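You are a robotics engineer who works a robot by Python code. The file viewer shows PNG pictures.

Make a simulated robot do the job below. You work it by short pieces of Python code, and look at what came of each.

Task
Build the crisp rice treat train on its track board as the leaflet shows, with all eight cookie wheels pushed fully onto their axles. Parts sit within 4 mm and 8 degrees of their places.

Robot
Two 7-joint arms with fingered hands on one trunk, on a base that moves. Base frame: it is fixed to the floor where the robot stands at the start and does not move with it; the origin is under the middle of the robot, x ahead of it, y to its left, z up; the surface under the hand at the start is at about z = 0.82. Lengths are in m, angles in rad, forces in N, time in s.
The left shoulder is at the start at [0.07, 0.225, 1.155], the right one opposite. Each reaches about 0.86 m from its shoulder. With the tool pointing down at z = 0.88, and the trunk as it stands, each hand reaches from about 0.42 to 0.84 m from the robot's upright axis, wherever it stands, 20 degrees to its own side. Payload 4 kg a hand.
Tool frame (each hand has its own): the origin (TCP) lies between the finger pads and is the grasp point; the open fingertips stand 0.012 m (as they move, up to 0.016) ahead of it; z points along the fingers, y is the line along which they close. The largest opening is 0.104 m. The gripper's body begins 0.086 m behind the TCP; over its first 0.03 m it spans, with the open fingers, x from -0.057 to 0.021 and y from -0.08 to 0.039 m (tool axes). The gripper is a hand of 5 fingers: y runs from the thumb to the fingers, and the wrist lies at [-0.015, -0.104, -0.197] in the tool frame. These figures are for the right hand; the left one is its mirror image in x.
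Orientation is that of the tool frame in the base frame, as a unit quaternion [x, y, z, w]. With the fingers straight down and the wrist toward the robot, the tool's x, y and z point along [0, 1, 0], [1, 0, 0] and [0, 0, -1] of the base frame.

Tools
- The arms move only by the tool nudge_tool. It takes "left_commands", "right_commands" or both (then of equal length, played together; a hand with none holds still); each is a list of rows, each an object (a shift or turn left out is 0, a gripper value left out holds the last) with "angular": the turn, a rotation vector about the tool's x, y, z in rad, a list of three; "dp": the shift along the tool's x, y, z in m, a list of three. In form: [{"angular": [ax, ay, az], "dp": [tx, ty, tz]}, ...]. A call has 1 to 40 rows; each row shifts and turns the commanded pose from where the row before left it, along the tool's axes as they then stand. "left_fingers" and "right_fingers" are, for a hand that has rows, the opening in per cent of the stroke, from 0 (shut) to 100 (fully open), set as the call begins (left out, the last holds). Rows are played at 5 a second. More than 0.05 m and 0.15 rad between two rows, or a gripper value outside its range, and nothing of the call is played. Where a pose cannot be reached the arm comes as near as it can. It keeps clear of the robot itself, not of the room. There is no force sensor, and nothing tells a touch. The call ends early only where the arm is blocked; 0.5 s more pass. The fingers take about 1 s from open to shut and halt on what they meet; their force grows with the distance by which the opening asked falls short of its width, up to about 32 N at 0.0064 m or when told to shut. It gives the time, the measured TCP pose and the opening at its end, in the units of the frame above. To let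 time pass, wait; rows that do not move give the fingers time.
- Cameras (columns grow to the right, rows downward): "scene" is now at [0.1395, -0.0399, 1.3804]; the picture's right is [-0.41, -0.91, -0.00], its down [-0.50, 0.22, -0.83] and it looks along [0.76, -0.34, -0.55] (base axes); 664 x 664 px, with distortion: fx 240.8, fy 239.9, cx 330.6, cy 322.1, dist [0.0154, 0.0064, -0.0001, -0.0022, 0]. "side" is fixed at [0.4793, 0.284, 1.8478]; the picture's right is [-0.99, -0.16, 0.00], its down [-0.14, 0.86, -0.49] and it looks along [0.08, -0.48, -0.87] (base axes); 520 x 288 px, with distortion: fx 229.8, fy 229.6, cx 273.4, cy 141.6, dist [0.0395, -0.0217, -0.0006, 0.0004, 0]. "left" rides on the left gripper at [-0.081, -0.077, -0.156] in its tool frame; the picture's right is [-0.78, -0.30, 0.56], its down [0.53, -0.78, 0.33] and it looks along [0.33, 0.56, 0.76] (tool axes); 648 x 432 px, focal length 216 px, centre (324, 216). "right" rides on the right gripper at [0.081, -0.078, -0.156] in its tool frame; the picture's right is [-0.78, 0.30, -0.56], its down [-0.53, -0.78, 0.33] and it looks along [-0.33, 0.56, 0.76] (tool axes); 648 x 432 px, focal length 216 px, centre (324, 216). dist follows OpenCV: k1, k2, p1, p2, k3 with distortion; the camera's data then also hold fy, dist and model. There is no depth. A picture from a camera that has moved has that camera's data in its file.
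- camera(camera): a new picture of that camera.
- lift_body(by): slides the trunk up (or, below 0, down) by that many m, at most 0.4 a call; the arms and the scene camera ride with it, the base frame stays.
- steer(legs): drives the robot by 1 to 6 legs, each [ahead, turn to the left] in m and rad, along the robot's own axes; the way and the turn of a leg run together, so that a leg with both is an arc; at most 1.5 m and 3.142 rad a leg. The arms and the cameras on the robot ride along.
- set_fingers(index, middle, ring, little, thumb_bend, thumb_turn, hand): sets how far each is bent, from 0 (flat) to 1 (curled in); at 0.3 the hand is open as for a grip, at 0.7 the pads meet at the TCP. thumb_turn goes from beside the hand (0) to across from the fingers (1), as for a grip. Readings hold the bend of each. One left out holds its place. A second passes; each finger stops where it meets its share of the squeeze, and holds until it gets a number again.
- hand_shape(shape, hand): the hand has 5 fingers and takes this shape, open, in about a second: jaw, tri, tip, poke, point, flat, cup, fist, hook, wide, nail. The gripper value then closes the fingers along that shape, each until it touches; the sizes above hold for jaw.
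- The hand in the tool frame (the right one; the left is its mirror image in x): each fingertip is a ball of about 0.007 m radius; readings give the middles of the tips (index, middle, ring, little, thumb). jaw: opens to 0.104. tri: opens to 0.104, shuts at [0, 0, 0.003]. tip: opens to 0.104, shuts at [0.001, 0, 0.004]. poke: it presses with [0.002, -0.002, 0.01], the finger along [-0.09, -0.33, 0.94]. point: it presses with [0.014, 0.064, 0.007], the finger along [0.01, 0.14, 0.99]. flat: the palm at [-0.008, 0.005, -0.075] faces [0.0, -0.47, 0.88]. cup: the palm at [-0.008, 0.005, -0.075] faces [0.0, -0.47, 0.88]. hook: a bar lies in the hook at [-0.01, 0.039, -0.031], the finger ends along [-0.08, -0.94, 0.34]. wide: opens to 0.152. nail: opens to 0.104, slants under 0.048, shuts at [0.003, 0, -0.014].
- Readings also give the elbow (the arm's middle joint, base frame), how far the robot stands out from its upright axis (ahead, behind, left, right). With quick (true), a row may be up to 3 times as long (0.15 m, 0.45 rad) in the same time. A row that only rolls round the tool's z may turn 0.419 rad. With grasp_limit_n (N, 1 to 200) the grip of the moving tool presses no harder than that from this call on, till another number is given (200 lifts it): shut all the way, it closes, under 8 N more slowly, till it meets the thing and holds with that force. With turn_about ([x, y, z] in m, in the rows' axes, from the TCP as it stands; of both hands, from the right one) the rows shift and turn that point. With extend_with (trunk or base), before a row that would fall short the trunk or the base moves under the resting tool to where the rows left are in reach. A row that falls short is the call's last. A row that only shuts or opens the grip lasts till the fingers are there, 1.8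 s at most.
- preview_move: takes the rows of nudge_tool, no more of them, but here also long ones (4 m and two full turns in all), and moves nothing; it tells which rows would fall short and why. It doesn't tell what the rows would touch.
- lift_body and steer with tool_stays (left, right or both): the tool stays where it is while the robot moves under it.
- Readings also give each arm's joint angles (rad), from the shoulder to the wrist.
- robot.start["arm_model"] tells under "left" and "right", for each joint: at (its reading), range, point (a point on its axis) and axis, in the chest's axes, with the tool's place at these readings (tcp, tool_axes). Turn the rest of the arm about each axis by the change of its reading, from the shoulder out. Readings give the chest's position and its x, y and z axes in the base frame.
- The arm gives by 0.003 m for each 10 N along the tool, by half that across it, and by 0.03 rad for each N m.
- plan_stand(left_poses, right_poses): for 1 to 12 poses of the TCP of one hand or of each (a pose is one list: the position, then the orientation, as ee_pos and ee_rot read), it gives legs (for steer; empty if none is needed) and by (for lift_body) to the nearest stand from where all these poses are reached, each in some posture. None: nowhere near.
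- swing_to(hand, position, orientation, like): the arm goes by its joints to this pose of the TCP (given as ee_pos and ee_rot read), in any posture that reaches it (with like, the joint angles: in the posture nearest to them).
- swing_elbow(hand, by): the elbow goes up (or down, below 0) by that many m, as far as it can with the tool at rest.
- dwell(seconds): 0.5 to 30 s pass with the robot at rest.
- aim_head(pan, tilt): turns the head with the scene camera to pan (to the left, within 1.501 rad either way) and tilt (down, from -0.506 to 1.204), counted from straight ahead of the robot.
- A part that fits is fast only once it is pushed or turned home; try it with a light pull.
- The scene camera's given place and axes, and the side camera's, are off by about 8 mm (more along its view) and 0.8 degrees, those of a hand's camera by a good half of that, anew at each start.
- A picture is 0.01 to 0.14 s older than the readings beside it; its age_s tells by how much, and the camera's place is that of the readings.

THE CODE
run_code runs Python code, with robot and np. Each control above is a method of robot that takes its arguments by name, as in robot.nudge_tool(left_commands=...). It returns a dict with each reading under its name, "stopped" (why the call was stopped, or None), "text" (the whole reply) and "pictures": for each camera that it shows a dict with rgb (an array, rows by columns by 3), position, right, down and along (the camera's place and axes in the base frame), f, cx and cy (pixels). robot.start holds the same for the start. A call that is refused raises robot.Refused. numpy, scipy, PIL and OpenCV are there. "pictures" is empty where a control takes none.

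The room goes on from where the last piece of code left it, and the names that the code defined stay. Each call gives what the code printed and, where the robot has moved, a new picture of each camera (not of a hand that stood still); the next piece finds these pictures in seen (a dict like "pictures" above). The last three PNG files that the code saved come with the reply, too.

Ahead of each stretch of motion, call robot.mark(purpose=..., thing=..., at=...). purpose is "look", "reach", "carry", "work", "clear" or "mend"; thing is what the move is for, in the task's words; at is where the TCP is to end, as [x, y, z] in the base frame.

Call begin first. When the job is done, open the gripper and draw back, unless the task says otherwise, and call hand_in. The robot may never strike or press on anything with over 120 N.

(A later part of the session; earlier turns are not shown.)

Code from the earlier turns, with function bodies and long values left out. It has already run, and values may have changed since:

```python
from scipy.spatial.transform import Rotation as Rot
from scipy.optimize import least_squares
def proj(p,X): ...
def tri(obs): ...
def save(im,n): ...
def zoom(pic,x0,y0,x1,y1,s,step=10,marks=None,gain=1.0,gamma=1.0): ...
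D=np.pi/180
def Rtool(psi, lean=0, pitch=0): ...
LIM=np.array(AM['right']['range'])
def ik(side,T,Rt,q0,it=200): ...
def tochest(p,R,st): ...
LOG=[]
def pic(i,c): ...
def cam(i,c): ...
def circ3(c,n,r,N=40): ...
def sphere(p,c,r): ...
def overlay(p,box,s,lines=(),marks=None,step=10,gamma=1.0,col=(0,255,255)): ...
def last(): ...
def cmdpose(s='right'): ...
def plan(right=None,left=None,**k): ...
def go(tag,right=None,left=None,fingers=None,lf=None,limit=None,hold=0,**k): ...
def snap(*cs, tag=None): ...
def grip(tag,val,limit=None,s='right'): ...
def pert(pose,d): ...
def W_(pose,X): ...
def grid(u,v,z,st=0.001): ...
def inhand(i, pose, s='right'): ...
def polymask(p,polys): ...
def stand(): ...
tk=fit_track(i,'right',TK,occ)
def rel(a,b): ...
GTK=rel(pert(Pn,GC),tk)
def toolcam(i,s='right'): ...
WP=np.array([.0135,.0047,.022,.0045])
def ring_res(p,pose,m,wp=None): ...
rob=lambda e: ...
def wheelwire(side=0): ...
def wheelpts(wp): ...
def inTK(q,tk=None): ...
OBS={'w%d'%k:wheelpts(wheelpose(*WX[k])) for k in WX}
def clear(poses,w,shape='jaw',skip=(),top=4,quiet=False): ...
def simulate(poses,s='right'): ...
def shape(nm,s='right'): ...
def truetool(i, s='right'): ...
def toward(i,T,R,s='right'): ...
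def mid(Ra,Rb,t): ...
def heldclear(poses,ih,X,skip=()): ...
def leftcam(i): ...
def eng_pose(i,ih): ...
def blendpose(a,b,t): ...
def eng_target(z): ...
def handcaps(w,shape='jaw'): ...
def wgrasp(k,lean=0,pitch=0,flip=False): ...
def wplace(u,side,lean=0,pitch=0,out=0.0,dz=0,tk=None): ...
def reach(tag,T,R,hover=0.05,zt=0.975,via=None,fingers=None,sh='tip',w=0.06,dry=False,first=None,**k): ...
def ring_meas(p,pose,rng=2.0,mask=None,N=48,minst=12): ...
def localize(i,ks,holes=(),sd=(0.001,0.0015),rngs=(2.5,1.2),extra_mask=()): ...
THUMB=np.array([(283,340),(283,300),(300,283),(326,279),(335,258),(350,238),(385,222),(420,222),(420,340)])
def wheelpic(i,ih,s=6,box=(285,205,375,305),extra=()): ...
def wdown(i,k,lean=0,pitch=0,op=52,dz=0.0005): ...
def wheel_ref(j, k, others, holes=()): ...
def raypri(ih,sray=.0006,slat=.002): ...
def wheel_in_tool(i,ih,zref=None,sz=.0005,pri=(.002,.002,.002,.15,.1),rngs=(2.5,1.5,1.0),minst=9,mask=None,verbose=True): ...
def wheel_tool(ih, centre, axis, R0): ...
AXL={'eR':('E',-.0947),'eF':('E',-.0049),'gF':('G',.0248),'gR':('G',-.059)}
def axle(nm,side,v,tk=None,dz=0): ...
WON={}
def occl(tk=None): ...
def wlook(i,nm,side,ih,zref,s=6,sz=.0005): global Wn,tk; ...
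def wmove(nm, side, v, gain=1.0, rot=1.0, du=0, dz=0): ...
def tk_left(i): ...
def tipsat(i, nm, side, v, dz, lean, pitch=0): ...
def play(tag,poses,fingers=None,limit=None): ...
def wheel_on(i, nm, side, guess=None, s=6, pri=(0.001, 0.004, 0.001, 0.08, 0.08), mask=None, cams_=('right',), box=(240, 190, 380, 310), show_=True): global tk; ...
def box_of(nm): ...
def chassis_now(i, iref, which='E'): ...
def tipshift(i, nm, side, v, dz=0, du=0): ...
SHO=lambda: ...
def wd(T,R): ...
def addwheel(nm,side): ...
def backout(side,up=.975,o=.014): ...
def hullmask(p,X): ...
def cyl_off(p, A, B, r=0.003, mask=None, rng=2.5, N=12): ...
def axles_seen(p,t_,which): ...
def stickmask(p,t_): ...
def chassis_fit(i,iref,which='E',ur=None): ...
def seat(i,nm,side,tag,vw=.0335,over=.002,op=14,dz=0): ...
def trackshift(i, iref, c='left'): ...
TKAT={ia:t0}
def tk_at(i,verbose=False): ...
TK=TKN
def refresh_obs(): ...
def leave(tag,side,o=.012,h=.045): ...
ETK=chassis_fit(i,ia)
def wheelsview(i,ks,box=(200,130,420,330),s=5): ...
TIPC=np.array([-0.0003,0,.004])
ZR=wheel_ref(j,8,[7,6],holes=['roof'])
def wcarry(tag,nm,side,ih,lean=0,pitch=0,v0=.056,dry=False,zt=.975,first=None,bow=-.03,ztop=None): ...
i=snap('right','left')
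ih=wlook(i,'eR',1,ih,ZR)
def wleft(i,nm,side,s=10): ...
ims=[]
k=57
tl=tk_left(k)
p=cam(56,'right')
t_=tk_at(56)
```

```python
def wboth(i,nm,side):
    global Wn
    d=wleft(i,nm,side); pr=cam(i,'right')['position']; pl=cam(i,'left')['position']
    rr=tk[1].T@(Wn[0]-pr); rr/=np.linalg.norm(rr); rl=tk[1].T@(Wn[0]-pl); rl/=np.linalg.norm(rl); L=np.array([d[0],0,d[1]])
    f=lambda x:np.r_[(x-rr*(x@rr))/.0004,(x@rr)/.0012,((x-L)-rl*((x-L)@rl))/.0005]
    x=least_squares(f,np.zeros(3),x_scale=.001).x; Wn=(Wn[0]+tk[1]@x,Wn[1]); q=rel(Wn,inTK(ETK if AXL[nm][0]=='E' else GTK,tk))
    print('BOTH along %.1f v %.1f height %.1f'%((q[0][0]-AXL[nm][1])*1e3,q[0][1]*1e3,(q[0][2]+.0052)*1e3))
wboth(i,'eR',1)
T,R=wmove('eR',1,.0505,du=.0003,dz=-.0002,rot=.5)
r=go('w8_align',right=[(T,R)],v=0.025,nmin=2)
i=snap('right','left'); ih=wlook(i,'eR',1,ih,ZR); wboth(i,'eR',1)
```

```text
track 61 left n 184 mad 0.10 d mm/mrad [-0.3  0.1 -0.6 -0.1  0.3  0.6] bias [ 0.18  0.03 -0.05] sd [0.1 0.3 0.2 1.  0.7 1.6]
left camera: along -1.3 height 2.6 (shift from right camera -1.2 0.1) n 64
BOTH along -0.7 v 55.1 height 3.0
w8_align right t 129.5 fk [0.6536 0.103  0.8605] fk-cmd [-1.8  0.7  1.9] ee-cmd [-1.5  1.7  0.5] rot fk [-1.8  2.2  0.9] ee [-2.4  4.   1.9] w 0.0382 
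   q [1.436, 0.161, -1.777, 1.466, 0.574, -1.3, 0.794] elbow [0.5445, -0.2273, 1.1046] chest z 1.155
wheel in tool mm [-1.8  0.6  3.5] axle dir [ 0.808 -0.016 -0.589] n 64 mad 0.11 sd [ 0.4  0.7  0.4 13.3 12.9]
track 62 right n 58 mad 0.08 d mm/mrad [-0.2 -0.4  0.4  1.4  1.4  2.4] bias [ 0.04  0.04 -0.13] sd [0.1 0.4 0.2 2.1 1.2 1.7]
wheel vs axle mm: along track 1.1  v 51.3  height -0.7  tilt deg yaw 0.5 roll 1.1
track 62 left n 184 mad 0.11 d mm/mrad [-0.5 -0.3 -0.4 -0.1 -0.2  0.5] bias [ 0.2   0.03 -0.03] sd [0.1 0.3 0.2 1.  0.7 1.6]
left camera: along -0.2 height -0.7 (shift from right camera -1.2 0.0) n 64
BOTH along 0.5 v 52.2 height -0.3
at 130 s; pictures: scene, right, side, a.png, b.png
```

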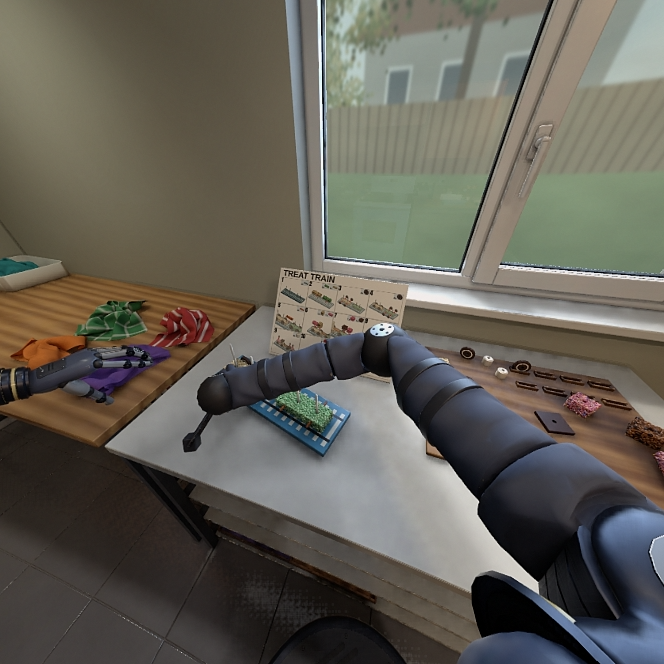

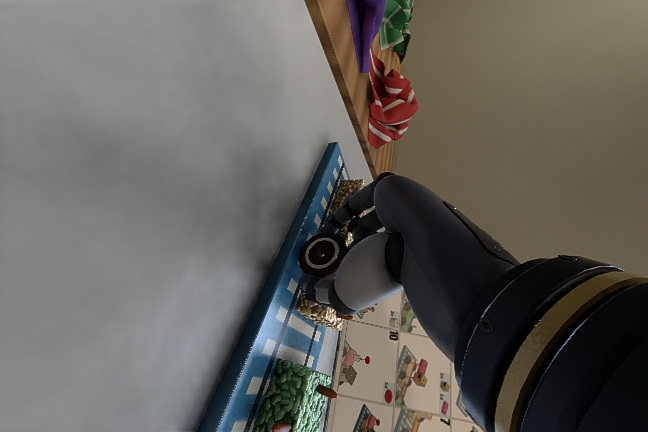

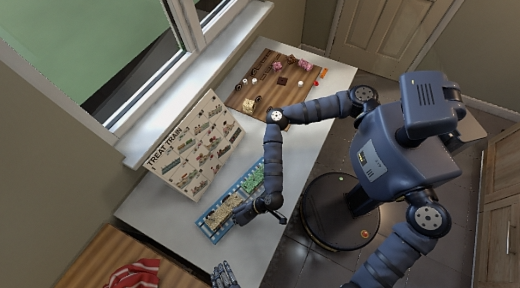

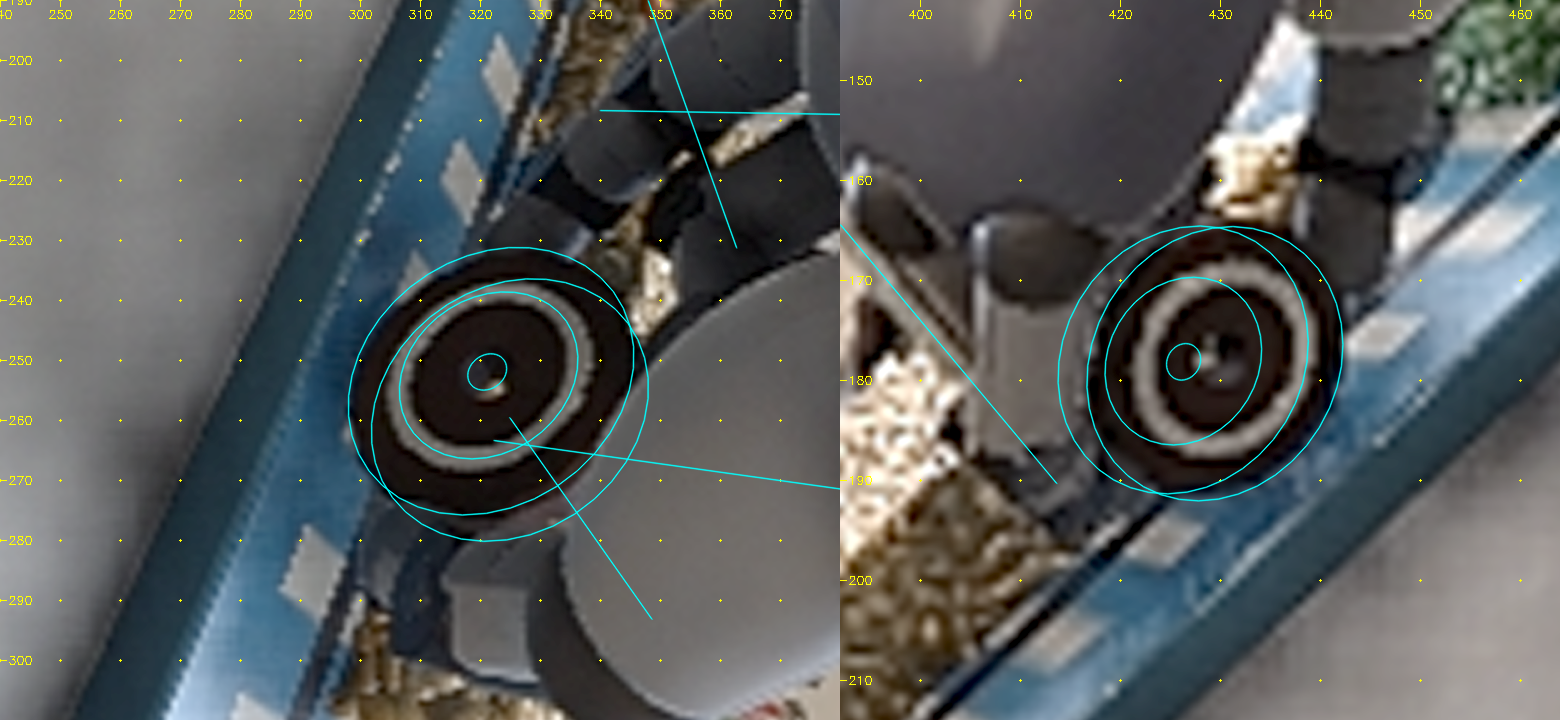

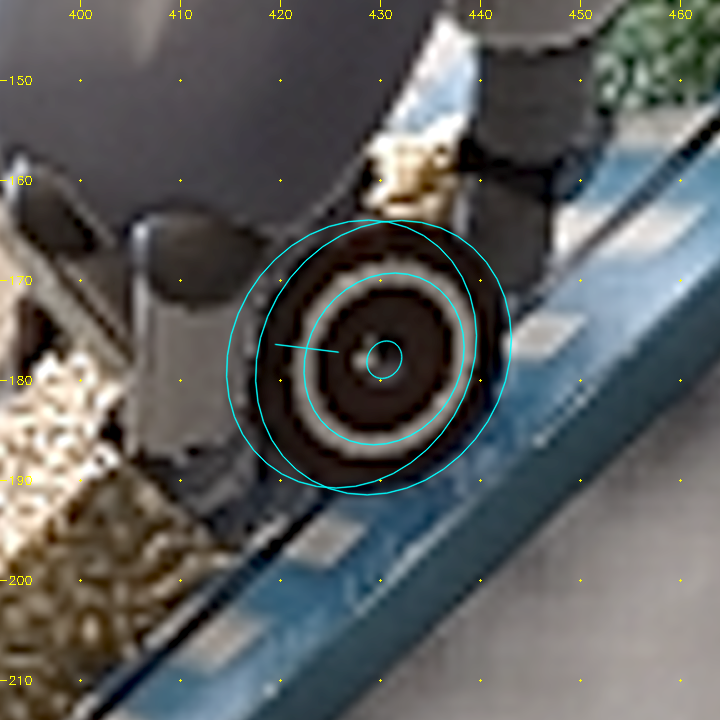

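```python
T,R=wmove('eR',1,.0315,du=.0003,dz=-.0002,rot=0.3)
robot.mark(purpose='work',thing='cookie wheel (push onto axle)',at=T.tolist())
r=go('w8_on',right=[(T,R)],v=0.02,nmin=2)
i=snap('right','left'); ih=wlook(i,'eR',1,ih,ZR); wboth(i,'eR',1); trackshift(i,57);
```

```text
w8_on right t 131.3 fk [0.6704 0.0925 0.8608] fk-cmd [-1.8  1.3  2.1] ee-cmd [-1.5  2.2  2.1] rot fk [2.9 1.7 3.8] ee [1.4 2.4 4.4] w 0.0381 
   q [1.436, 0.201, -1.775, 1.464, 0.567, -1.262, 0.768] elbow [0.5492, -0.2382, 1.1031] chest z 1.155
wheel in tool mm [-2.4  1.   3.8] axle dir [ 0.805 -0.033 -0.592] n 64 mad 0.10 sd [ 0.3  0.6  0.4 12.2 13.3]
track 63 right n 97 mad 0.08 d mm/mrad [-0.2 -1.2  0.5  2.1  0.9 -0.4] bias [ 0.06  0.01 -0.14] sd [0.1 0.2 0.1 2.  0.9 1.4]
wheel vs axle mm: along track 1.5  v 31.8  height -0.4  tilt deg yaw -1.0 roll 1.1
track 63 left n 187 mad 0.11 d mm/mrad [-0.4 -0.5 -0.7  0.1  0.1  0.2] bias [ 0.17  0.02 -0.07] sd [0.1 0.3 0.2 1.  0.7 1.6]
left camera: along -0.1 height -0.3 (shift from right camera -1.6 0.2) n 64
BOTH along 0.8 v 32.9 height 0.2
board du -0.0 dv -0.0 mm yaw 0.01 deg ncc 0.96
at 131 s; pictures: scene, right, side, a.png, b.png
```

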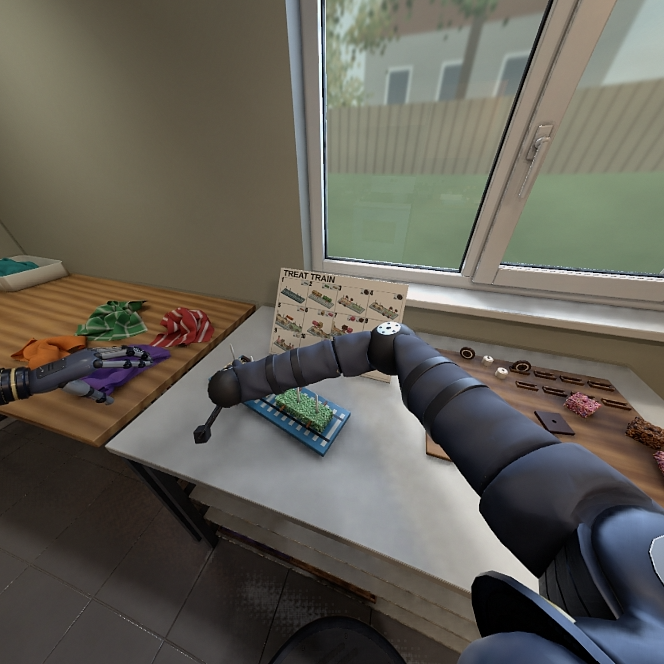

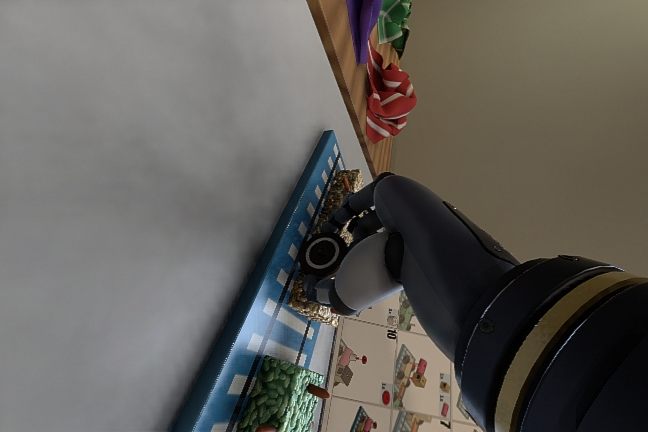

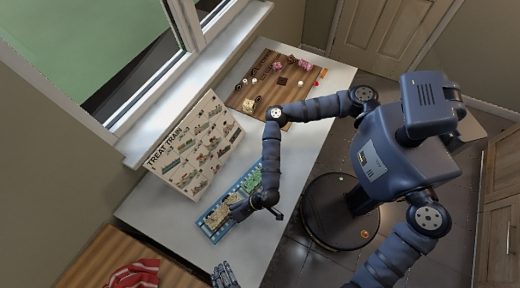

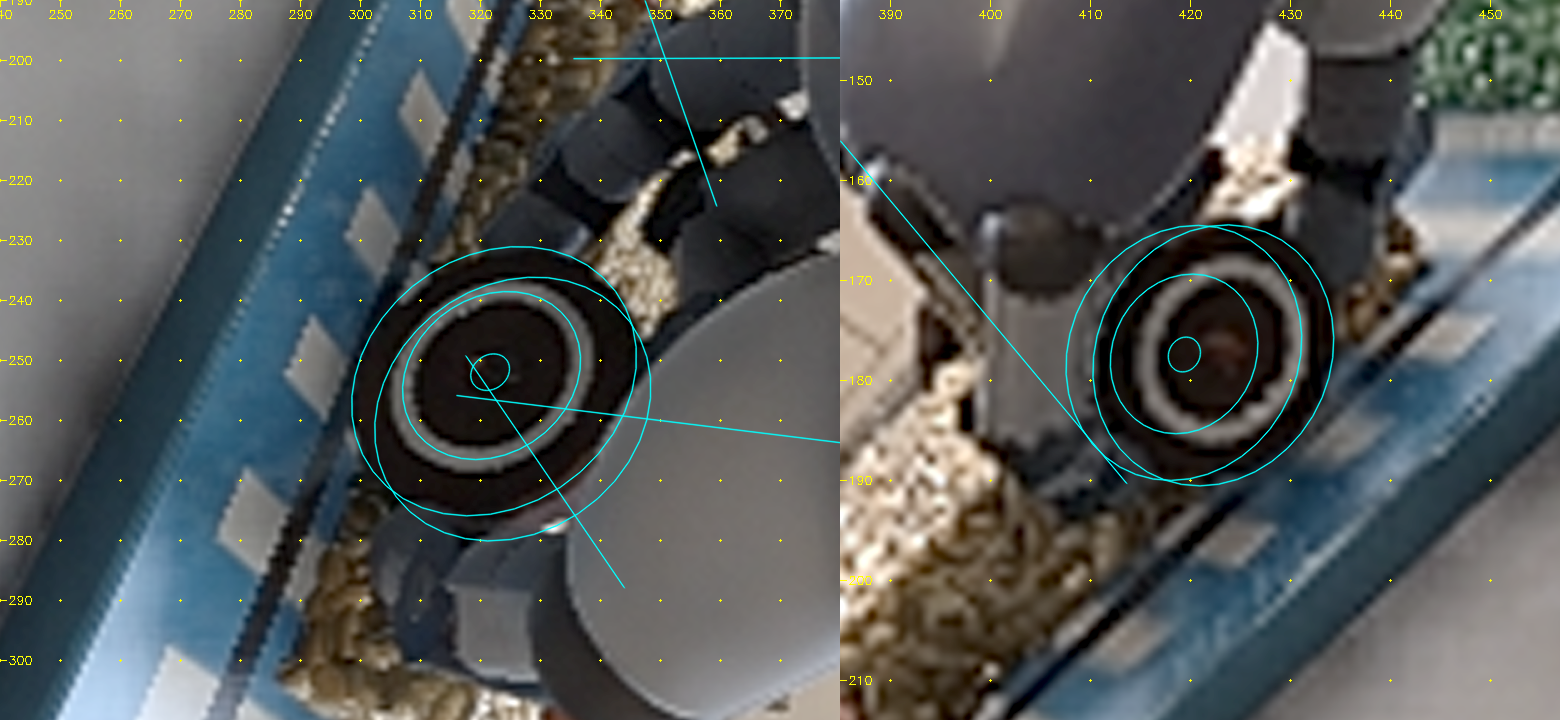

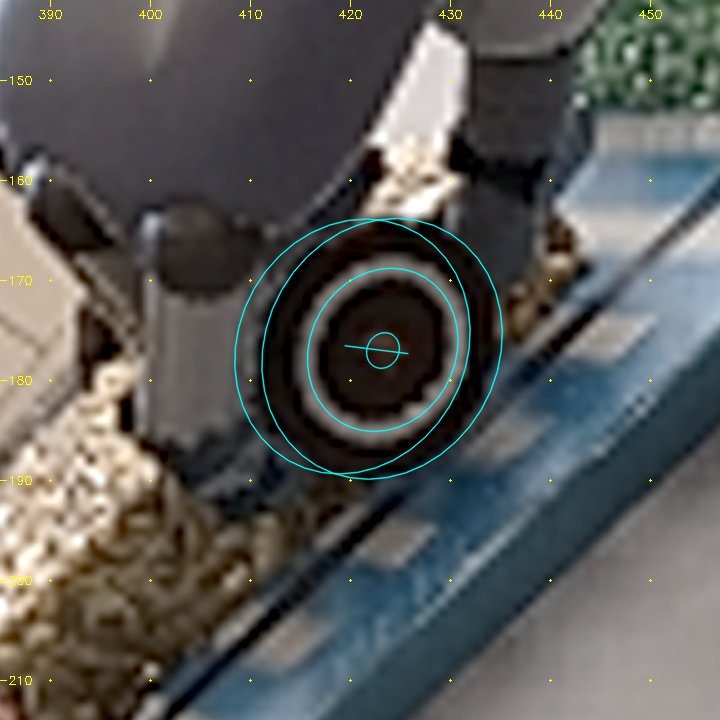

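```python
r=grip('w8_open',56)
assert r['right_width']>.052
i=snap('right','left'); tk=tk_at(i)
q=wheel_on(i,'eR',1,guess=.033,cams_=('right',),show_=False); WON.pop(('eR',1))
i=seat(i,'eR',1,'w8',vw=max(q[0][1],.033),over=.003)
tk=tk_at(i,True); trackshift(i,57)
print('tips',np.round(rel((truetool(i)[0]+truetool(i)[1]@[0,0,.004],np.eye(3)),inTK(ETK,tk))[0]*1e3,1))
wheel_on(i,'eR',1,guess=.030)
```

```text
w8_open right t 132.8 fk [0.6703 0.0931 0.8607] fk-cmd [-2.  2.  2.] ee-cmd [-1.8  0.9  1.4] rot fk [2.5 1.9 9.4] ee [2.6 2.1 7.1] w 0.0614 
   q [1.436, 0.201, -1.775, 1.464, 0.567, -1.258, 0.764] elbow [0.547, -0.2403, 1.1083] chest z 1.155
   tips [[0.0002, 0.0378, 0.0037], [-0.0081, -0.0039, -0.0472], [-0.0244, -0.0068, -0.0561], [-0.035, -0.0084, -0.0622], [0.0001, -0.0371, 0.0031]] [0.46, 0.93, 0.96, 0.97, 0.46, 1.0]
ON eR 1 du 1.6 v 34.9 dz 0.3 roll -0.7 yaw -0.4 n [64] sd [ 0.4  0.6  0.4 10.8 11.2] track d [ 0.  -0.3  0.5]
[-1.3 16.6  2.1] [-1.2  4.2  2.1]
w8_out right t 134.7 fk [0.657  0.0999 0.8621] fk-cmd [-1.   1.   1.4] ee-cmd [-0.9  1.7  0.5] rot fk [1.9 1.6 3.3] ee [ 1.2 -0.1  2.5] w 0.0571 
   q [1.433, 0.175, -1.77, 1.475, 0.564, -1.297, 0.784] elbow [0.5465, -0.2317, 1.1074] chest z 1.155
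w8_seat right t 137.4 fk [0.6674 0.0939 0.8619] fk-cmd [-2.1  0.8  1.2] ee-cmd [-1.6  0.7  1. ] rot fk [2.2 2.8 4. ] ee [ 1.2 -0.1  2.5] w 0.0151 
   q [1.45, 0.197, -1.785, 1.477, 0.579, -1.271, 0.78] elbow [0.5498, -0.2381, 1.1108] chest z 1.1532
[[ 0.0012  0.0148  0.004 ]
 [ 0.0001 -0.0158  0.0026]]
track 66 right n 112 mad 0.08 d mm/mrad [ 1.  -0.2 -0.7  2.3  1.5  1.8] bias [ 0.08  0.02 -0.12] sd [0.1 0.2 0.2 2.2 0.9 1.3]
board du 0.2 dv 0.3 mm yaw 0.03 deg ncc 0.94
tips [-95.7  35.9  -4.9]
ON eR 1 du -0.6 v 29.8 dz -0.9 roll 1.2 yaw 0.1 n [13] sd [ 0.7  1.3  0.8 30.8 47.9] track d [ 0.8  0.7 -0.7]
at 137 s; pictures: scene, right, side, a.png
```

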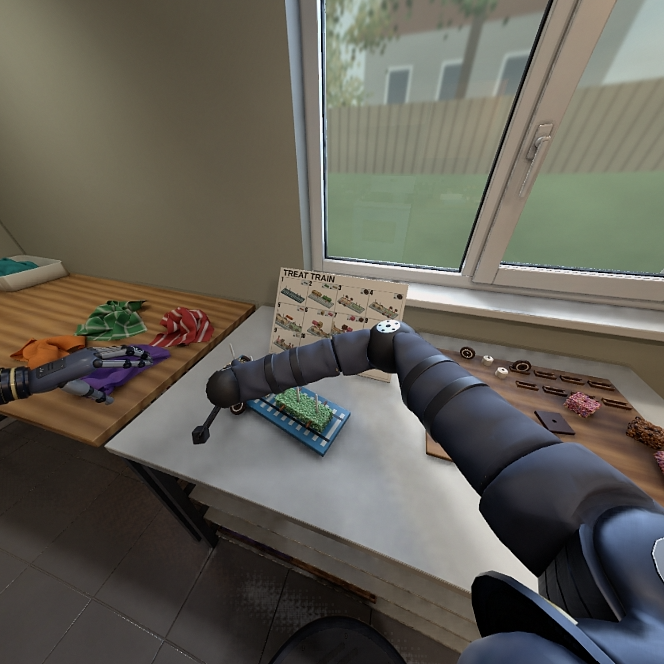

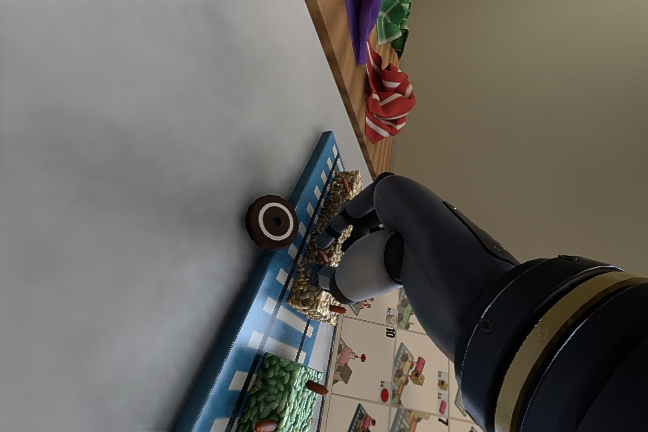

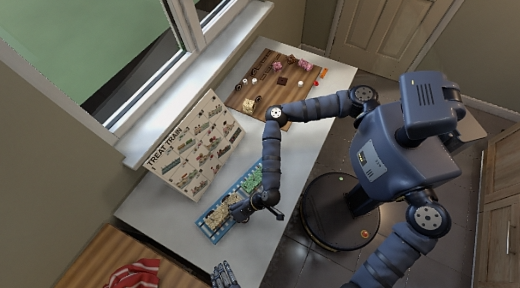

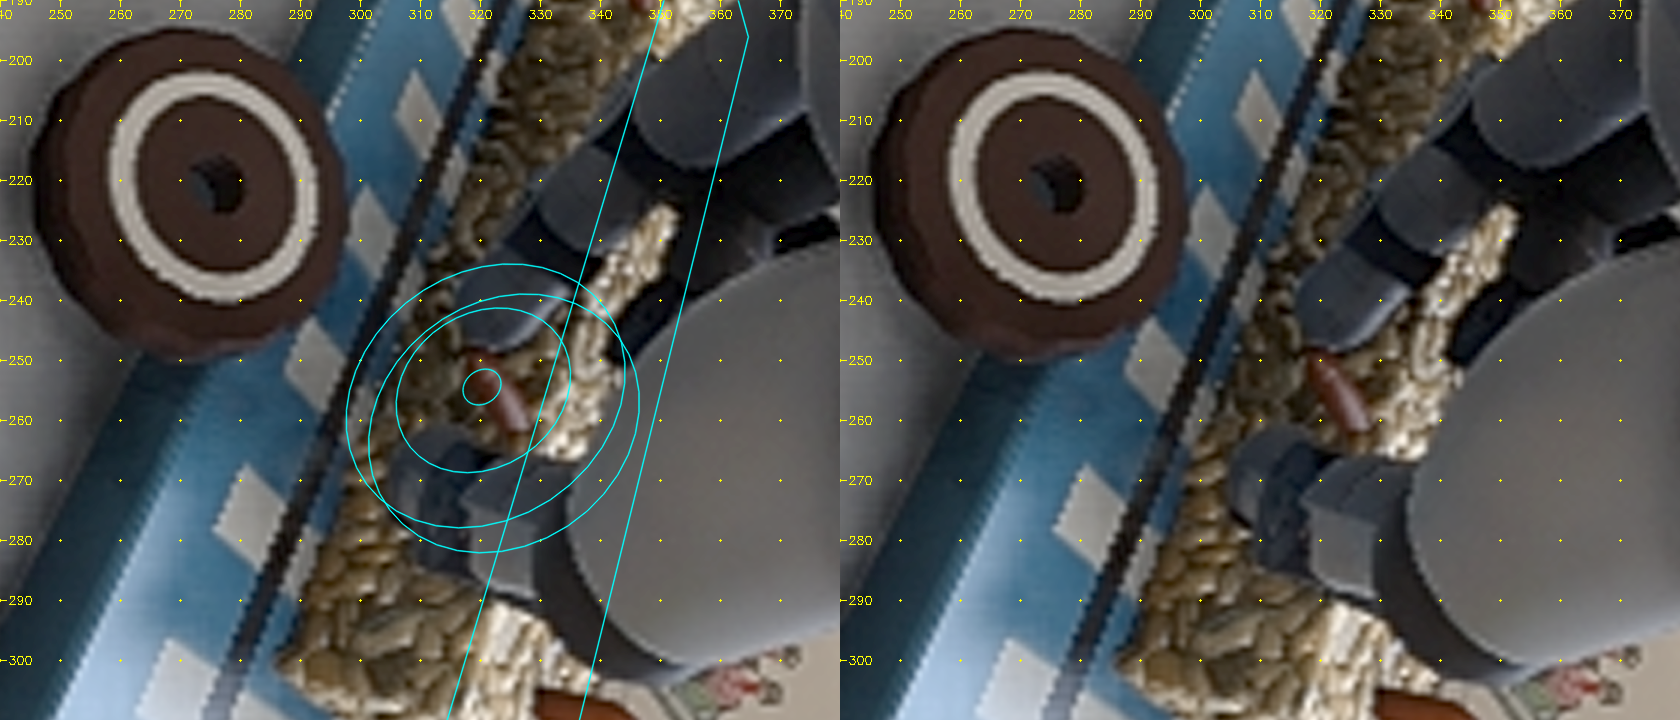

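```python
WON.pop(('eR',1),None)
print([(k,L['tag'],L['clock']) for k,L in enumerate(LOG) if k>60])
top=np.hstack([zoom(cam(k,'right'),280,205,370,300,6,gamma=.55) for k in (63,64,66)])
bot=np.hstack([zoom(leftcam(k),390,140,480,235,6,gamma=.6) for k in (63,64,66)])
save(np.vstack([top,bot]),'a.png')
print([ (k,pic(k,'right').get('age_s'),pic(k,'left').get('age_s')) for k in (63,64,66)])
```

```text
[(61, 'w8_carry', 128.8), (62, 'w8_align', 129.5), (63, 'w8_on', 131.3), (64, 'w8_open', 132.8), (65, 'w8_out', 134.7), (66, 'w8_seat', 137.4)]
[(63, 0.038, 0.037), (64, 0.024, 0.024), (66, 0.05, 0.049)]
at 137 s; pictures: a.png
```

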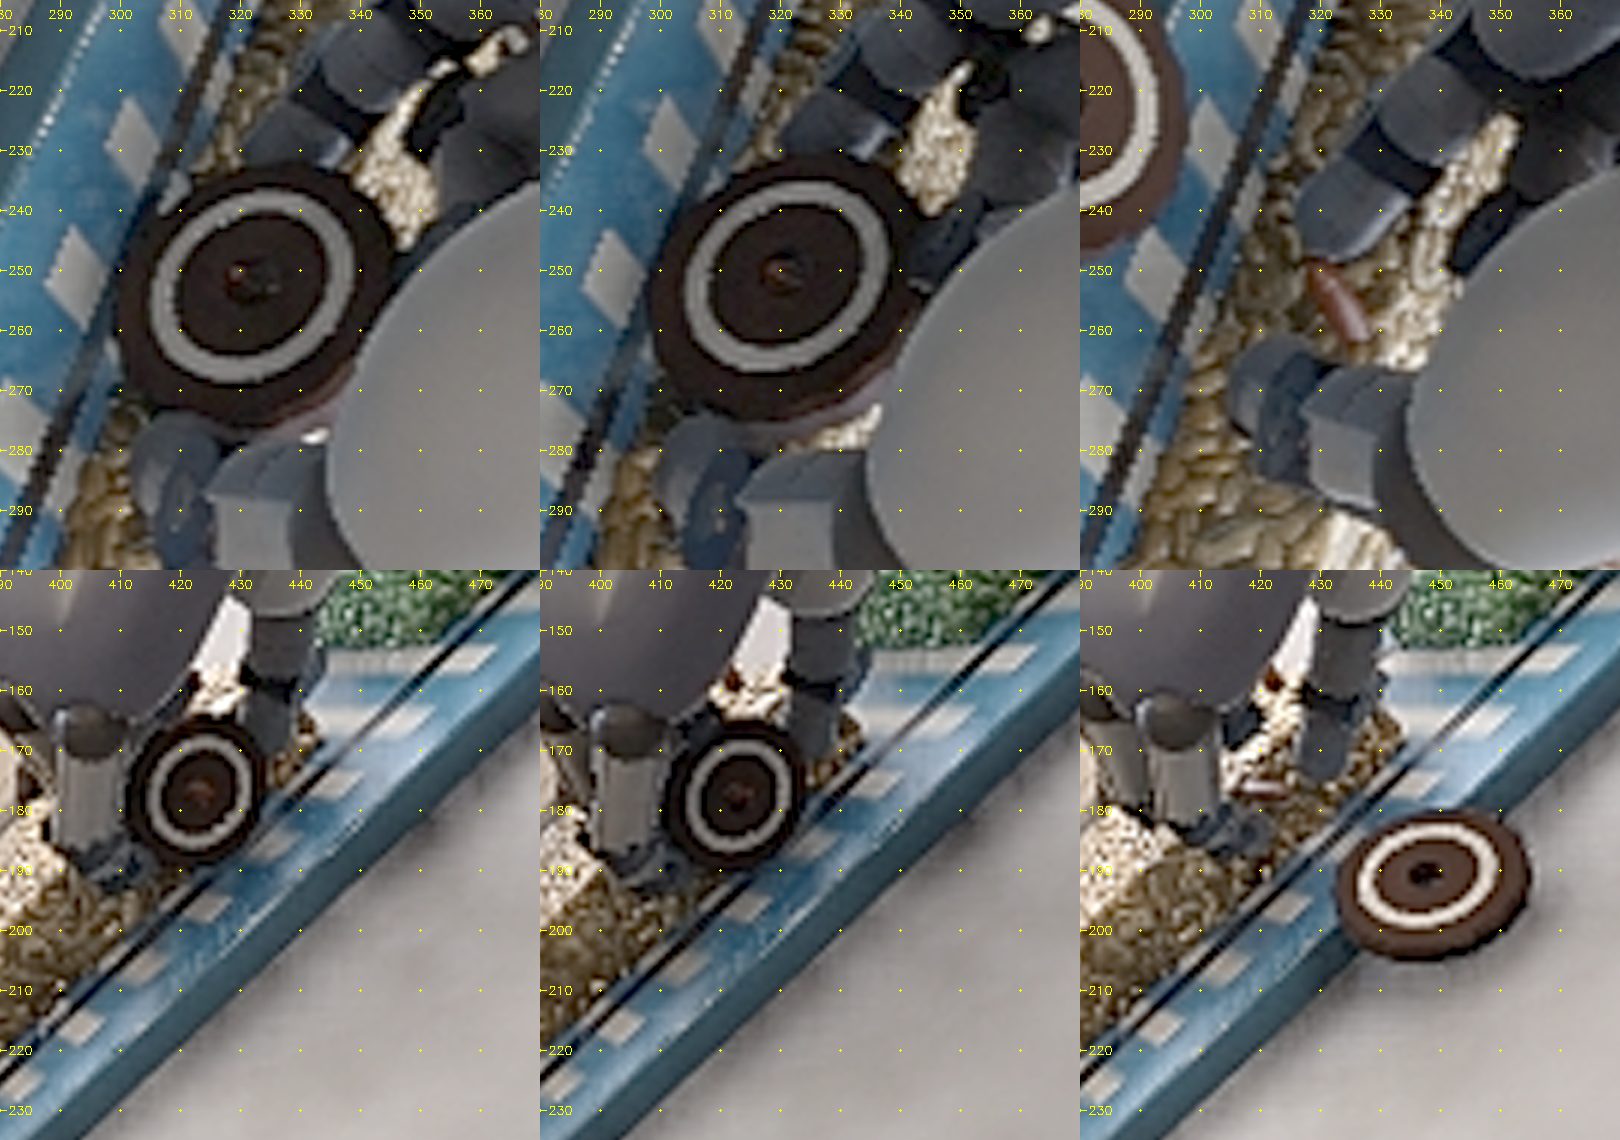

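```python
print(LOG[64]['text'][:1500]); print('-----'); print(LOG[65]['text'][:900])
ims=[]
for k in (44,54,63,64,66):
    p=toolcam(k); tp=np.array(LOG[k]['right_fingertips']); ims.append(overlay(p,(285,205,355,315),4.5,[sphere(p,c,.007) for c in tp[[0,4]]],gamma=.55))
save(np.hstack(ims),'a.png')
rr=robot.camera(camera='right'); print({k:v for k,v in rr.items() if k in('clock','right_width','right_fingertips','right_bend')}); print(rr['text'][:600])
```

```text
clock: 132.8
left_ee_pos: [0.6159, 0.3394, 0.9538]
left_ee_rot: [0.9, 0.314, 0.143, 0.266]
left_width: 0.1039
left_shape: jaw
left_bend: [0.3, 0.3, 0.3, 0.3, 0.3, 0.97]
left_fingertips: [[-0.0059, 0.0578, 0.0028], [0.0109, 0.0585, 0.0036], [0.0267, 0.0605, 0.0005], [0.0432, 0.0569, -0.019], [-0.0007, -0.0594, 0.0019]]
left_joint angles: [1.044, 0.51, -0.421, 0.768, 1.847, -1.424, -1.443]
left_elbow: [0.2299, 0.3298, 1.0248]
right_ee_pos: [0.6705, 0.0919, 0.8601]
right_ee_rot: [0.274, 0.913, -0.086, 0.289]
right_width: 0.0614
right_shape: tip
right_bend: [0.46, 0.93, 0.96, 0.97, 0.46, 1.0]
right_fingertips: [[0.0002, 0.0378, 0.0037], [-0.0081, -0.0039, -0.0472], [-0.0244, -0.0068, -0.0561], [-0.035, -0.0084, -0.0622], [0.0001, -0.0371, 0.0031]]
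right_joint angles: [1.436, 0.201, -1.775, 1.464, 0.567, -1.258, 0.764]
right_elbow: [0.547, -0.2403, 1.1083]
right joints allow a turn about the tool's z of: [1.571, -1.745]
trunk travel left (down, up): [-0.651, 0.289]
robot x, y, heading: [0.0815, -0.1486, 0.418]
stands out: [0.744, 0.27, 0.479, 0.339]
chest position: [0.0789, -0.1488, 1.155]
chest axes: [[0.9158, 0.4017, 0.0], [-0.4017, 0.9158, -0.0004], [-0.0002, 0.0004, 1.0]]
head pan, tilt: [-0.419, 0.583]
-----
clock: 134.7
left_ee_pos: [0.6162, 0.3393, 0.9537]
left_ee_rot: [0.9, 0.314, 0.143, 0.266]
left_width: 0.1039
left_shape: jaw
left_bend: [0.3, 0.3, 0.3, 0.3, 0.3, 0.97]
left_fingertips: [[-0.0059, 0.0578, 0.0028], [0.0109, 0.0585, 0.0036], [0.0267, 0.0605, 0.0005], [0.0432, 0.0569, -0.019], [-0.0007, -0.0594, 0.0019]]
left_joint angles: [1.044, 0.51, -0.421, 0.766, 1.847, -1.424, -1.443]
left_elbow: [0.2299, 0.3298, 1.0248]
right_ee_pos: [0.6571, 0.1005, 0.8613]
right_ee_rot: [0.276, 0.912, -0.087, 0.29]
right_width: 0.0571
right_shape: tip
right_bend: [0.47, 0.93, 0.95, 0.96, 0.49, 1.0]
right_fingertips: [[0.0004, 0.0351, 0.0038], [-0.0081, -0.0042, -0.0474], [-0.0253, -0.006, -0.0553], [-0.035, -0.0084, -0.0622], [0.0001, -0.0371, 0.0031]]
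right_joint angles: [1.433, 0.175, -1.77, 1.475, 0.564, -1.297, 0.784]
right_elbow: [0.5465, -0.2317, 1.1074]
right joints allow a turn about the to
{}
taken
at 137 s; pictures: a.png
```

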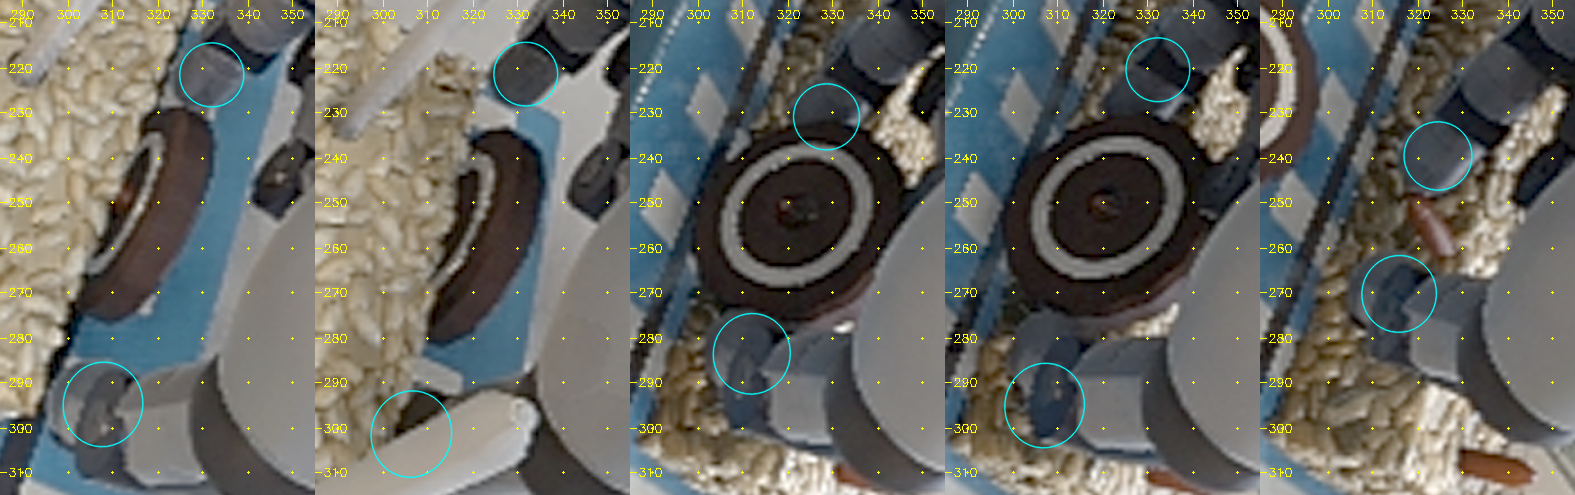

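```python
print(WP); print(pic(64,'right').keys())
i=snap('right','left','scene'); TKAT.pop(i,None); tk=tk_at(i,True); tl=tk_left(i)
pr,pl=cam(i,'right'),cam(i,'left')
def inT(p,t_): q=dict(p); R=t_[1].T; q['position']=R@(p['position']-t_[0]); q['right']=R@p['right']; q['down']=R@p['down']; q['along']=R@p['along']; return q
prT,plT=inT(pr,tk),inT(pl,tl)
```

```text
[0.0138 0.0046 0.022  0.0045]
dict_keys(['position', 'right', 'down', 'along', 'f', 'cx', 'cy', 'age_s', 'rgb'])
track 66 right n 113 mad 0.08 d mm/mrad [ 1.  -0.3 -0.7  2.3  1.4  1.9] bias [ 0.07  0.02 -0.12] sd [0.1 0.2 0.2 2.2 0.9 1.3]
track 66 left n 196 mad 0.10 d mm/mrad [-0.2  0.1 -0.5 -0.   0.   0.6] bias [ 0.21  0.05 -0.06] sd [0.1 0.3 0.2 1.  0.7 1.6]
(obs)
at 137 s; pictures: none, as the robot has not moved
```

```python
c0,e=tri([(prT,np.array([275.5,221])),(plT,np.array([447.5,190.7]))]); print(c0,e)
def fitfree(ps,pose,pri=(.004,.004,.004,.3,.3),rngs=(3,2,1.2),masks=None):
    d=np.zeros(5); ex=lambda d:np.r_[d[:3],d[3],0,d[4]]
    for rng in rngs:
        Ms=[ring_meas(p,pert(pose,ex(d)),rng,None if masks is None else masks[k],N=64,minst=9) for k,p in enumerate(ps)]
        s=least_squares(lambda d:np.r_[np.concatenate([.6*rob(ring_res(p,pert(pose,ex(d)),m)/.2) for p,m in zip(ps,Ms)]),d/np.array(pri)],d,x_scale=[.001]*3+[.02]*2); d=s.x
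    q=pert(pose,ex(d)); print('centre',np.round(q[0]*1e3,1),'axis',np.round(q[1][:,1],3),'n',[len(m[0]) for m in Ms],'mad',[round(float(np.median(np.abs(ring_res(p,q,m)))),2) for p,m in zip(ps,Ms) if len(m[0])],'sd',np.round(np.sqrt(np.diag(np.linalg.inv(s.jac.T@s.jac)))*1e3,1)); return q
for th in (45,55):
    R0=Rot.from_euler('x',th*D).as_matrix(); FW=fitfree([prT,plT],(c0-R0[:,1]*.0046,R0))
print('tilt from vertical',np.degrees(np.arcsin(FW[1][2,1])),'heading of axis',np.degrees(np.arctan2(FW[1][0,1],FW[1][1,1])))
P=W_(FW,np.vstack([circ3([0,s*.004,0],[0,1,0],.022) for s in(-1,1)])); print('lowest z',P[:,2].min(),'v range',P[:,1].min(),P[:,1].max())
a=overlay(prT,(230,180,330,270),7,[W_(FW,l) for l in wheelwire(1)],gamma=.7); b=overlay(plT,(420,165,480,219),11.67,[W_(FW,l) for l in wheelwire(1)],gamma=.7); h=min(len(a),len(b)); save(np.hstack([a[:h],b[:h]]),'a.png')
```

```text
[0.0545 0.0807 0.0011] [array([0.36, 0.08]), array([0.18, 0.09])]
centre [54.8 78.9 -2.3] axis [-0.004  0.452  0.892] n [64, 64] mad [0.05, 0.06] sd [0.1 0.1 0.1 8.7 8. ]
centre [54.8 78.9 -2.3] axis [-0.004  0.452  0.892] n [64, 64] mad [0.05, 0.06] sd [0.1 0.1 0.1 8.7 7.9]
tilt from vertical 63.15869816829884 heading of axis -0.46136079133679603
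lowest z -0.015850383919316112 v range 0.05751326375935402 0.10038501794356562
at 137 s; pictures: a.png
```

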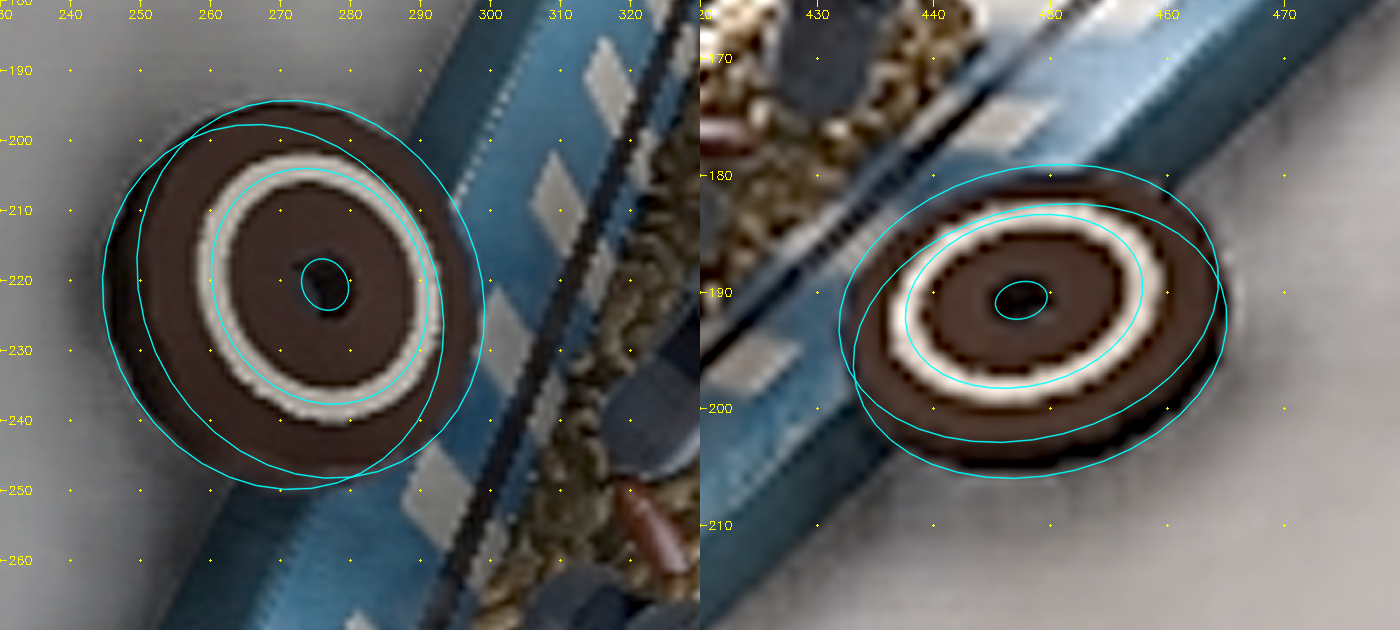

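```python
FWw=inTK(FW,tk); OBS['fallen']=wheelpts(FWw)
OBS['table']=np.c_[np.array(np.meshgrid(np.arange(.45,.80,.01),np.arange(0,.30,.01))).reshape(2,-1).T,np.full(35*30,.818)]
OBS['board']=W_(TK,grid((-.21,.21),(-.065,.065),0,st=.005))
psi0=np.degrees(np.arctan2(TK[1][1,0],TK[1][0,0])); print(psi0,LIM)
def trypose(T,R,q=None):
    q=np.array(last()['right_joint angles']) if q is None else q
    q,e,el=ik('right',*tochest(T,R,stand()),q,150); return q,e,np.minimum(q-LIM[:,0],LIM[:,1]-q).min(),el
for lean in (0,-5,-8):
    R=Rtool(psi0,lean,0); T=FWw[0]-R@TIPC; print('pick lean',lean,end=' '); clear([(T,R)],.054,'tip',skip=('fallen',),top=4)
    ihh=(TIPC,R.T@FWw[1])
    for nm in ('eR','eF'):
        for pitch in (0,10,20):
            Tp,Rp=wheel_tool(ihh,*axle(nm,1,.056),wplace(0,1,63+lean,pitch)[1]); q,e,m,el=trypose(Tp,Rp); Tq,Rq=wheel_tool(ihh,*axle(nm,1,.031),wplace(0,1,63+lean,pitch)[1])
            print('   ',nm,pitch,'d %.3f err %.4f margin %.2f'%(wd(Tp,Rp),e,m),np.round(q,2),'elbow z %.2f'%(el[2]+stand()[3]),end=' '); clear([(Tp,Rp),(Tq,Rq)],.058,'tip',skip=('fallen','engine'),top=2)
```

```text
56.99071260746673 [[-1.1519  2.9671]
 [-0.4014  2.5656]
 [-2.5656  2.5656]
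 [ 0.0349  2.5133]
 [-2.8623  2.8623]
 [-2.0071  2.0071]
 [-3.002   3.002 ]]
pick lean 0 clear mm [('table', 5.1, 2), ('board', 5.7, 14), ('engine', 6.2, 7), ('s1', 18.1, 19)]
    eR 0 d 0.522 err 0.0000 margin 0.40 [ 1.02  0.01 -1.47  1.36 -0.19 -1.6   0.34] elbow z 0.98 clear mm [('board', 15.0, 2), ('table', 18.9, 22)]
    eR 10 d 0.515 err 0.0000 margin 0.43 [ 0.88  0.03 -1.37  1.4  -0.45 -1.54  0.39] elbow z 0.95 clear mm [('table', 4.5, 22), ('board', 10.1, 14)]
    eR 20 d 0.513 err 0.0000 margin 0.44 [ 0.77  0.04 -1.29  1.41 -0.69 -1.46  0.49] elbow z 0.92 clear mm [('table', -10.2, 22), ('board', 4.3, 14)]
    eF 0 d 0.606 err 0.0000 margin 0.14 [ 1.11 -0.26 -1.44  0.79 -0.15 -1.31  0.34] elbow z 1.02 clear mm [('board', 15.1, 2), ('table', 18.9, 22)]
    eF 10 d 0.598 err 0.0000 margin 0.18 [ 1.04 -0.22 -1.42  0.87 -0.34 -1.3   0.51] elbow z 1.00 clear mm [('table', 4.4, 22), ('board', 10.2, 14)]
    eF 20 d 0.594 err 0.0000 margin 0.21 [ 0.98 -0.19 -1.4   0.9  -0.54 -1.29  0.68] elbow z 0.98 clear mm [('table', -11.2, 22), ('board', 4.3, 14)]
pick lean -5 clear mm [('engine', 2.2, 7), ('table', 5.1, 14), ('board', 5.4, 14), ('s1', 10.3, 19)]
    eR 0 d 0.516 err 0.0000 margin 0.42 [ 1.09  0.04 -1.51  1.4  -0.05 -1.59  0.42] elbow z 1.00 clear mm [('board', 15.1, 2), ('s1', 27.8, 2)]
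    eR 10 d 0.506 err 0.0000 margin 0.47 [ 0.95  0.07 -1.41  1.45 -0.32 -1.54  0.46] elbow z 0.96 clear mm [('board', 10.2, 14), ('table', 20.6, 22)]
    eR 20 d 0.501 err 0.0000 margin 0.48 [ 0.81  0.08 -1.32  1.47 -0.57 -1.46  0.54] elbow z 0.93 clear mm [('board', 4.3, 14), ('table', 5.5, 22)]
    eF 0 d 0.601 err 0.0000 margin 0.17 [ 1.14 -0.23 -1.44  0.84 -0.05 -1.3   0.36] elbow z 1.02 clear mm [('board', 15.1, 2), ('table', 31.1, 2)]
    eF 10 d 0.589 err 0.0000 margin 0.23 [ 1.07 -0.17 -1.42  0.94 -0.24 -1.3   0.52] elbow z 1.00 clear mm [('board', 10.2, 14), ('table', 20.8, 22)]
    eF 20 d 0.583 err 0.0000 margin 0.26 [ 1.   -0.14 -1.4   0.98 -0.44 -1.28  0.68] elbow z 0.98 clear mm [('board', 4.4, 14), ('table', 5.5, 22)]
pick lean -8 clear mm [('engine', -0.2, 7), ('table', 5.1, 14), ('board', 5.1, 14), ('s1', 5.9, 19)]
    eR 0 d 0.513 err 0.0000 margin 0.43 [ 1.13  0.06 -1.53  1.41  0.03 -1.57  0.46] elbow z 1.01 clear mm [('board', 15.1, 2), ('s1', 27.9, 2)]
    eR 10 d 0.501 err 0.0000 margin 0.47 [ 0.98  0.09 -1.43  1.48 -0.24 -1.53  0.5 ] elbow z 0.97 clear mm [('board', 10.2, 14), ('table', 26.5, 14)]
    eR 20 d 0.495 err 0.0000 margin 0.51 [ 0.84  0.11 -1.34  1.51 -0.5  -1.46  0.57] elbow z 0.94 clear mm [('board', 4.3, 14), ('table', 15.1, 22)]
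    eF 0 d 0.598 err 0.0000 margin 0.19 [ 1.16 -0.21 -1.45  0.86  0.02 -1.29  0.37] elbow z 1.03 clear mm [('board', 15.1, 2), ('table', 31.1, 2)]
    eF 10 d 0.585 err 0.0000 margin 0.25 [ 1.09 -0.15 -1.43  0.97 -0.18 -1.29  0.53] elbow z 1.01 clear mm [('board', 10.2, 14), ('table', 26.3, 14)]
    eF 20 d 0.577 err 0.0000 margin 0.29 [ 1.01 -0.12 -1.4   1.03 -0.39 -1.27  0.69] elbow z 0.98 clear mm [('board', 4.4, 14), ('table', 15.3, 22)]
at 137 s; pictures: none, as the robot has not moved
```

```python
Rg=Rtool(psi0,1,0); Tg=FWw[0]-Rg@np.array([0,0,.0035])
c,Rc=cmdpose(); out=TK[1][:,1]
wp=[(c+out*.014+[0,0,.008],Rc),(Tg+out*.004+[0,0,.046],mid(Rc,Rg,.45)),(Tg+[0,0,.035],Rg)]
pl=plan(wp,blend=0.012,v=.12,w=.5)['right']; print(len(pl)); clear(pl,.054,'tip',skip=('engine',)); clear(pl[2:],.054,'tip'); simulate(pl)
robot.mark(purpose='mend',thing='cookie wheel that fell off its axle',at=Tg.tolist())
r=go('w8b_hover',right=wp,blend=0.012,v=.12,w=.5,fingers=52)
i=snap('right','left'); tk=tk_at(i,True); tl=tk_left(i); prT,plT=inT(cam(i,'right'),tk),inT(cam(i,'left'),tl)
FW=fitfree([prT,plT],FW,pri=(.001,.001,.001,.03,.03),masks=[polymask(prT,[THUMB]),None])
p=toolcam(i); tp=np.array(LOG[i]['right_fingertips']); save(overlay(p,(240,180,380,320),6,[sphere(p,c,.007) for c in tp[[0,4]]]+[W_(inhand(i,inTK(FW,tk)),l) for l in wheelwire(1)],gamma=.6),'a.png')
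```

```text
9
clear mm [('board', 17.8, 2), ('s1', 21.1, 19), ('fallen', 22.1, 14), ('table', 34.1, 2)]
clear mm [('s1', 21.1, 19), ('fallen', 22.1, 14), ('board', 26.0, 14), ('engine', 28.9, 14)]
ik err 0.0000 margin 0.59 [ 1.23  0.32 -1.34  1.46  0.89 -1.1   0.57] elbow z 1.05
w8b_hover right t 139.7 fk [0.6329 0.1192 0.8716] fk-cmd [-1.8  0.9  1.9] ee-cmd [-3.3 -1.6  2.2] rot fk [ 2.6 -4.1  9. ] ee [ 2.4 -2.   6.6] w 0.054 
   q [1.363, 0.34, -1.532, 1.463, 0.983, -0.984, 0.658] elbow [0.5514, -0.286, 1.0898] chest z 1.1532
track 67 right n 58 mad 0.07 d mm/mrad [ 1.4  1.6 -0.3  0.8  0.7  2.6] bias [-0.03 -0.05 -0.31] sd [0.1 0.4 0.5 2.6 2.8 1.6]
track 67 left n 187 mad 0.10 d mm/mrad [-0.4 -0.1 -0.4 -0.1 -0.1  0.3] bias [ 0.17  0.03 -0.07] sd [0.1 0.3 0.2 1.  0.7 1.6]
centre [54.7 79.1 -2.5] axis [-0.01   0.454  0.891] n [64, 64] mad [0.09, 0.09] sd [ 0.1  0.1  0.1 12.5 11. ]
at 140 s; pictures: scene, right, side, a.png
```

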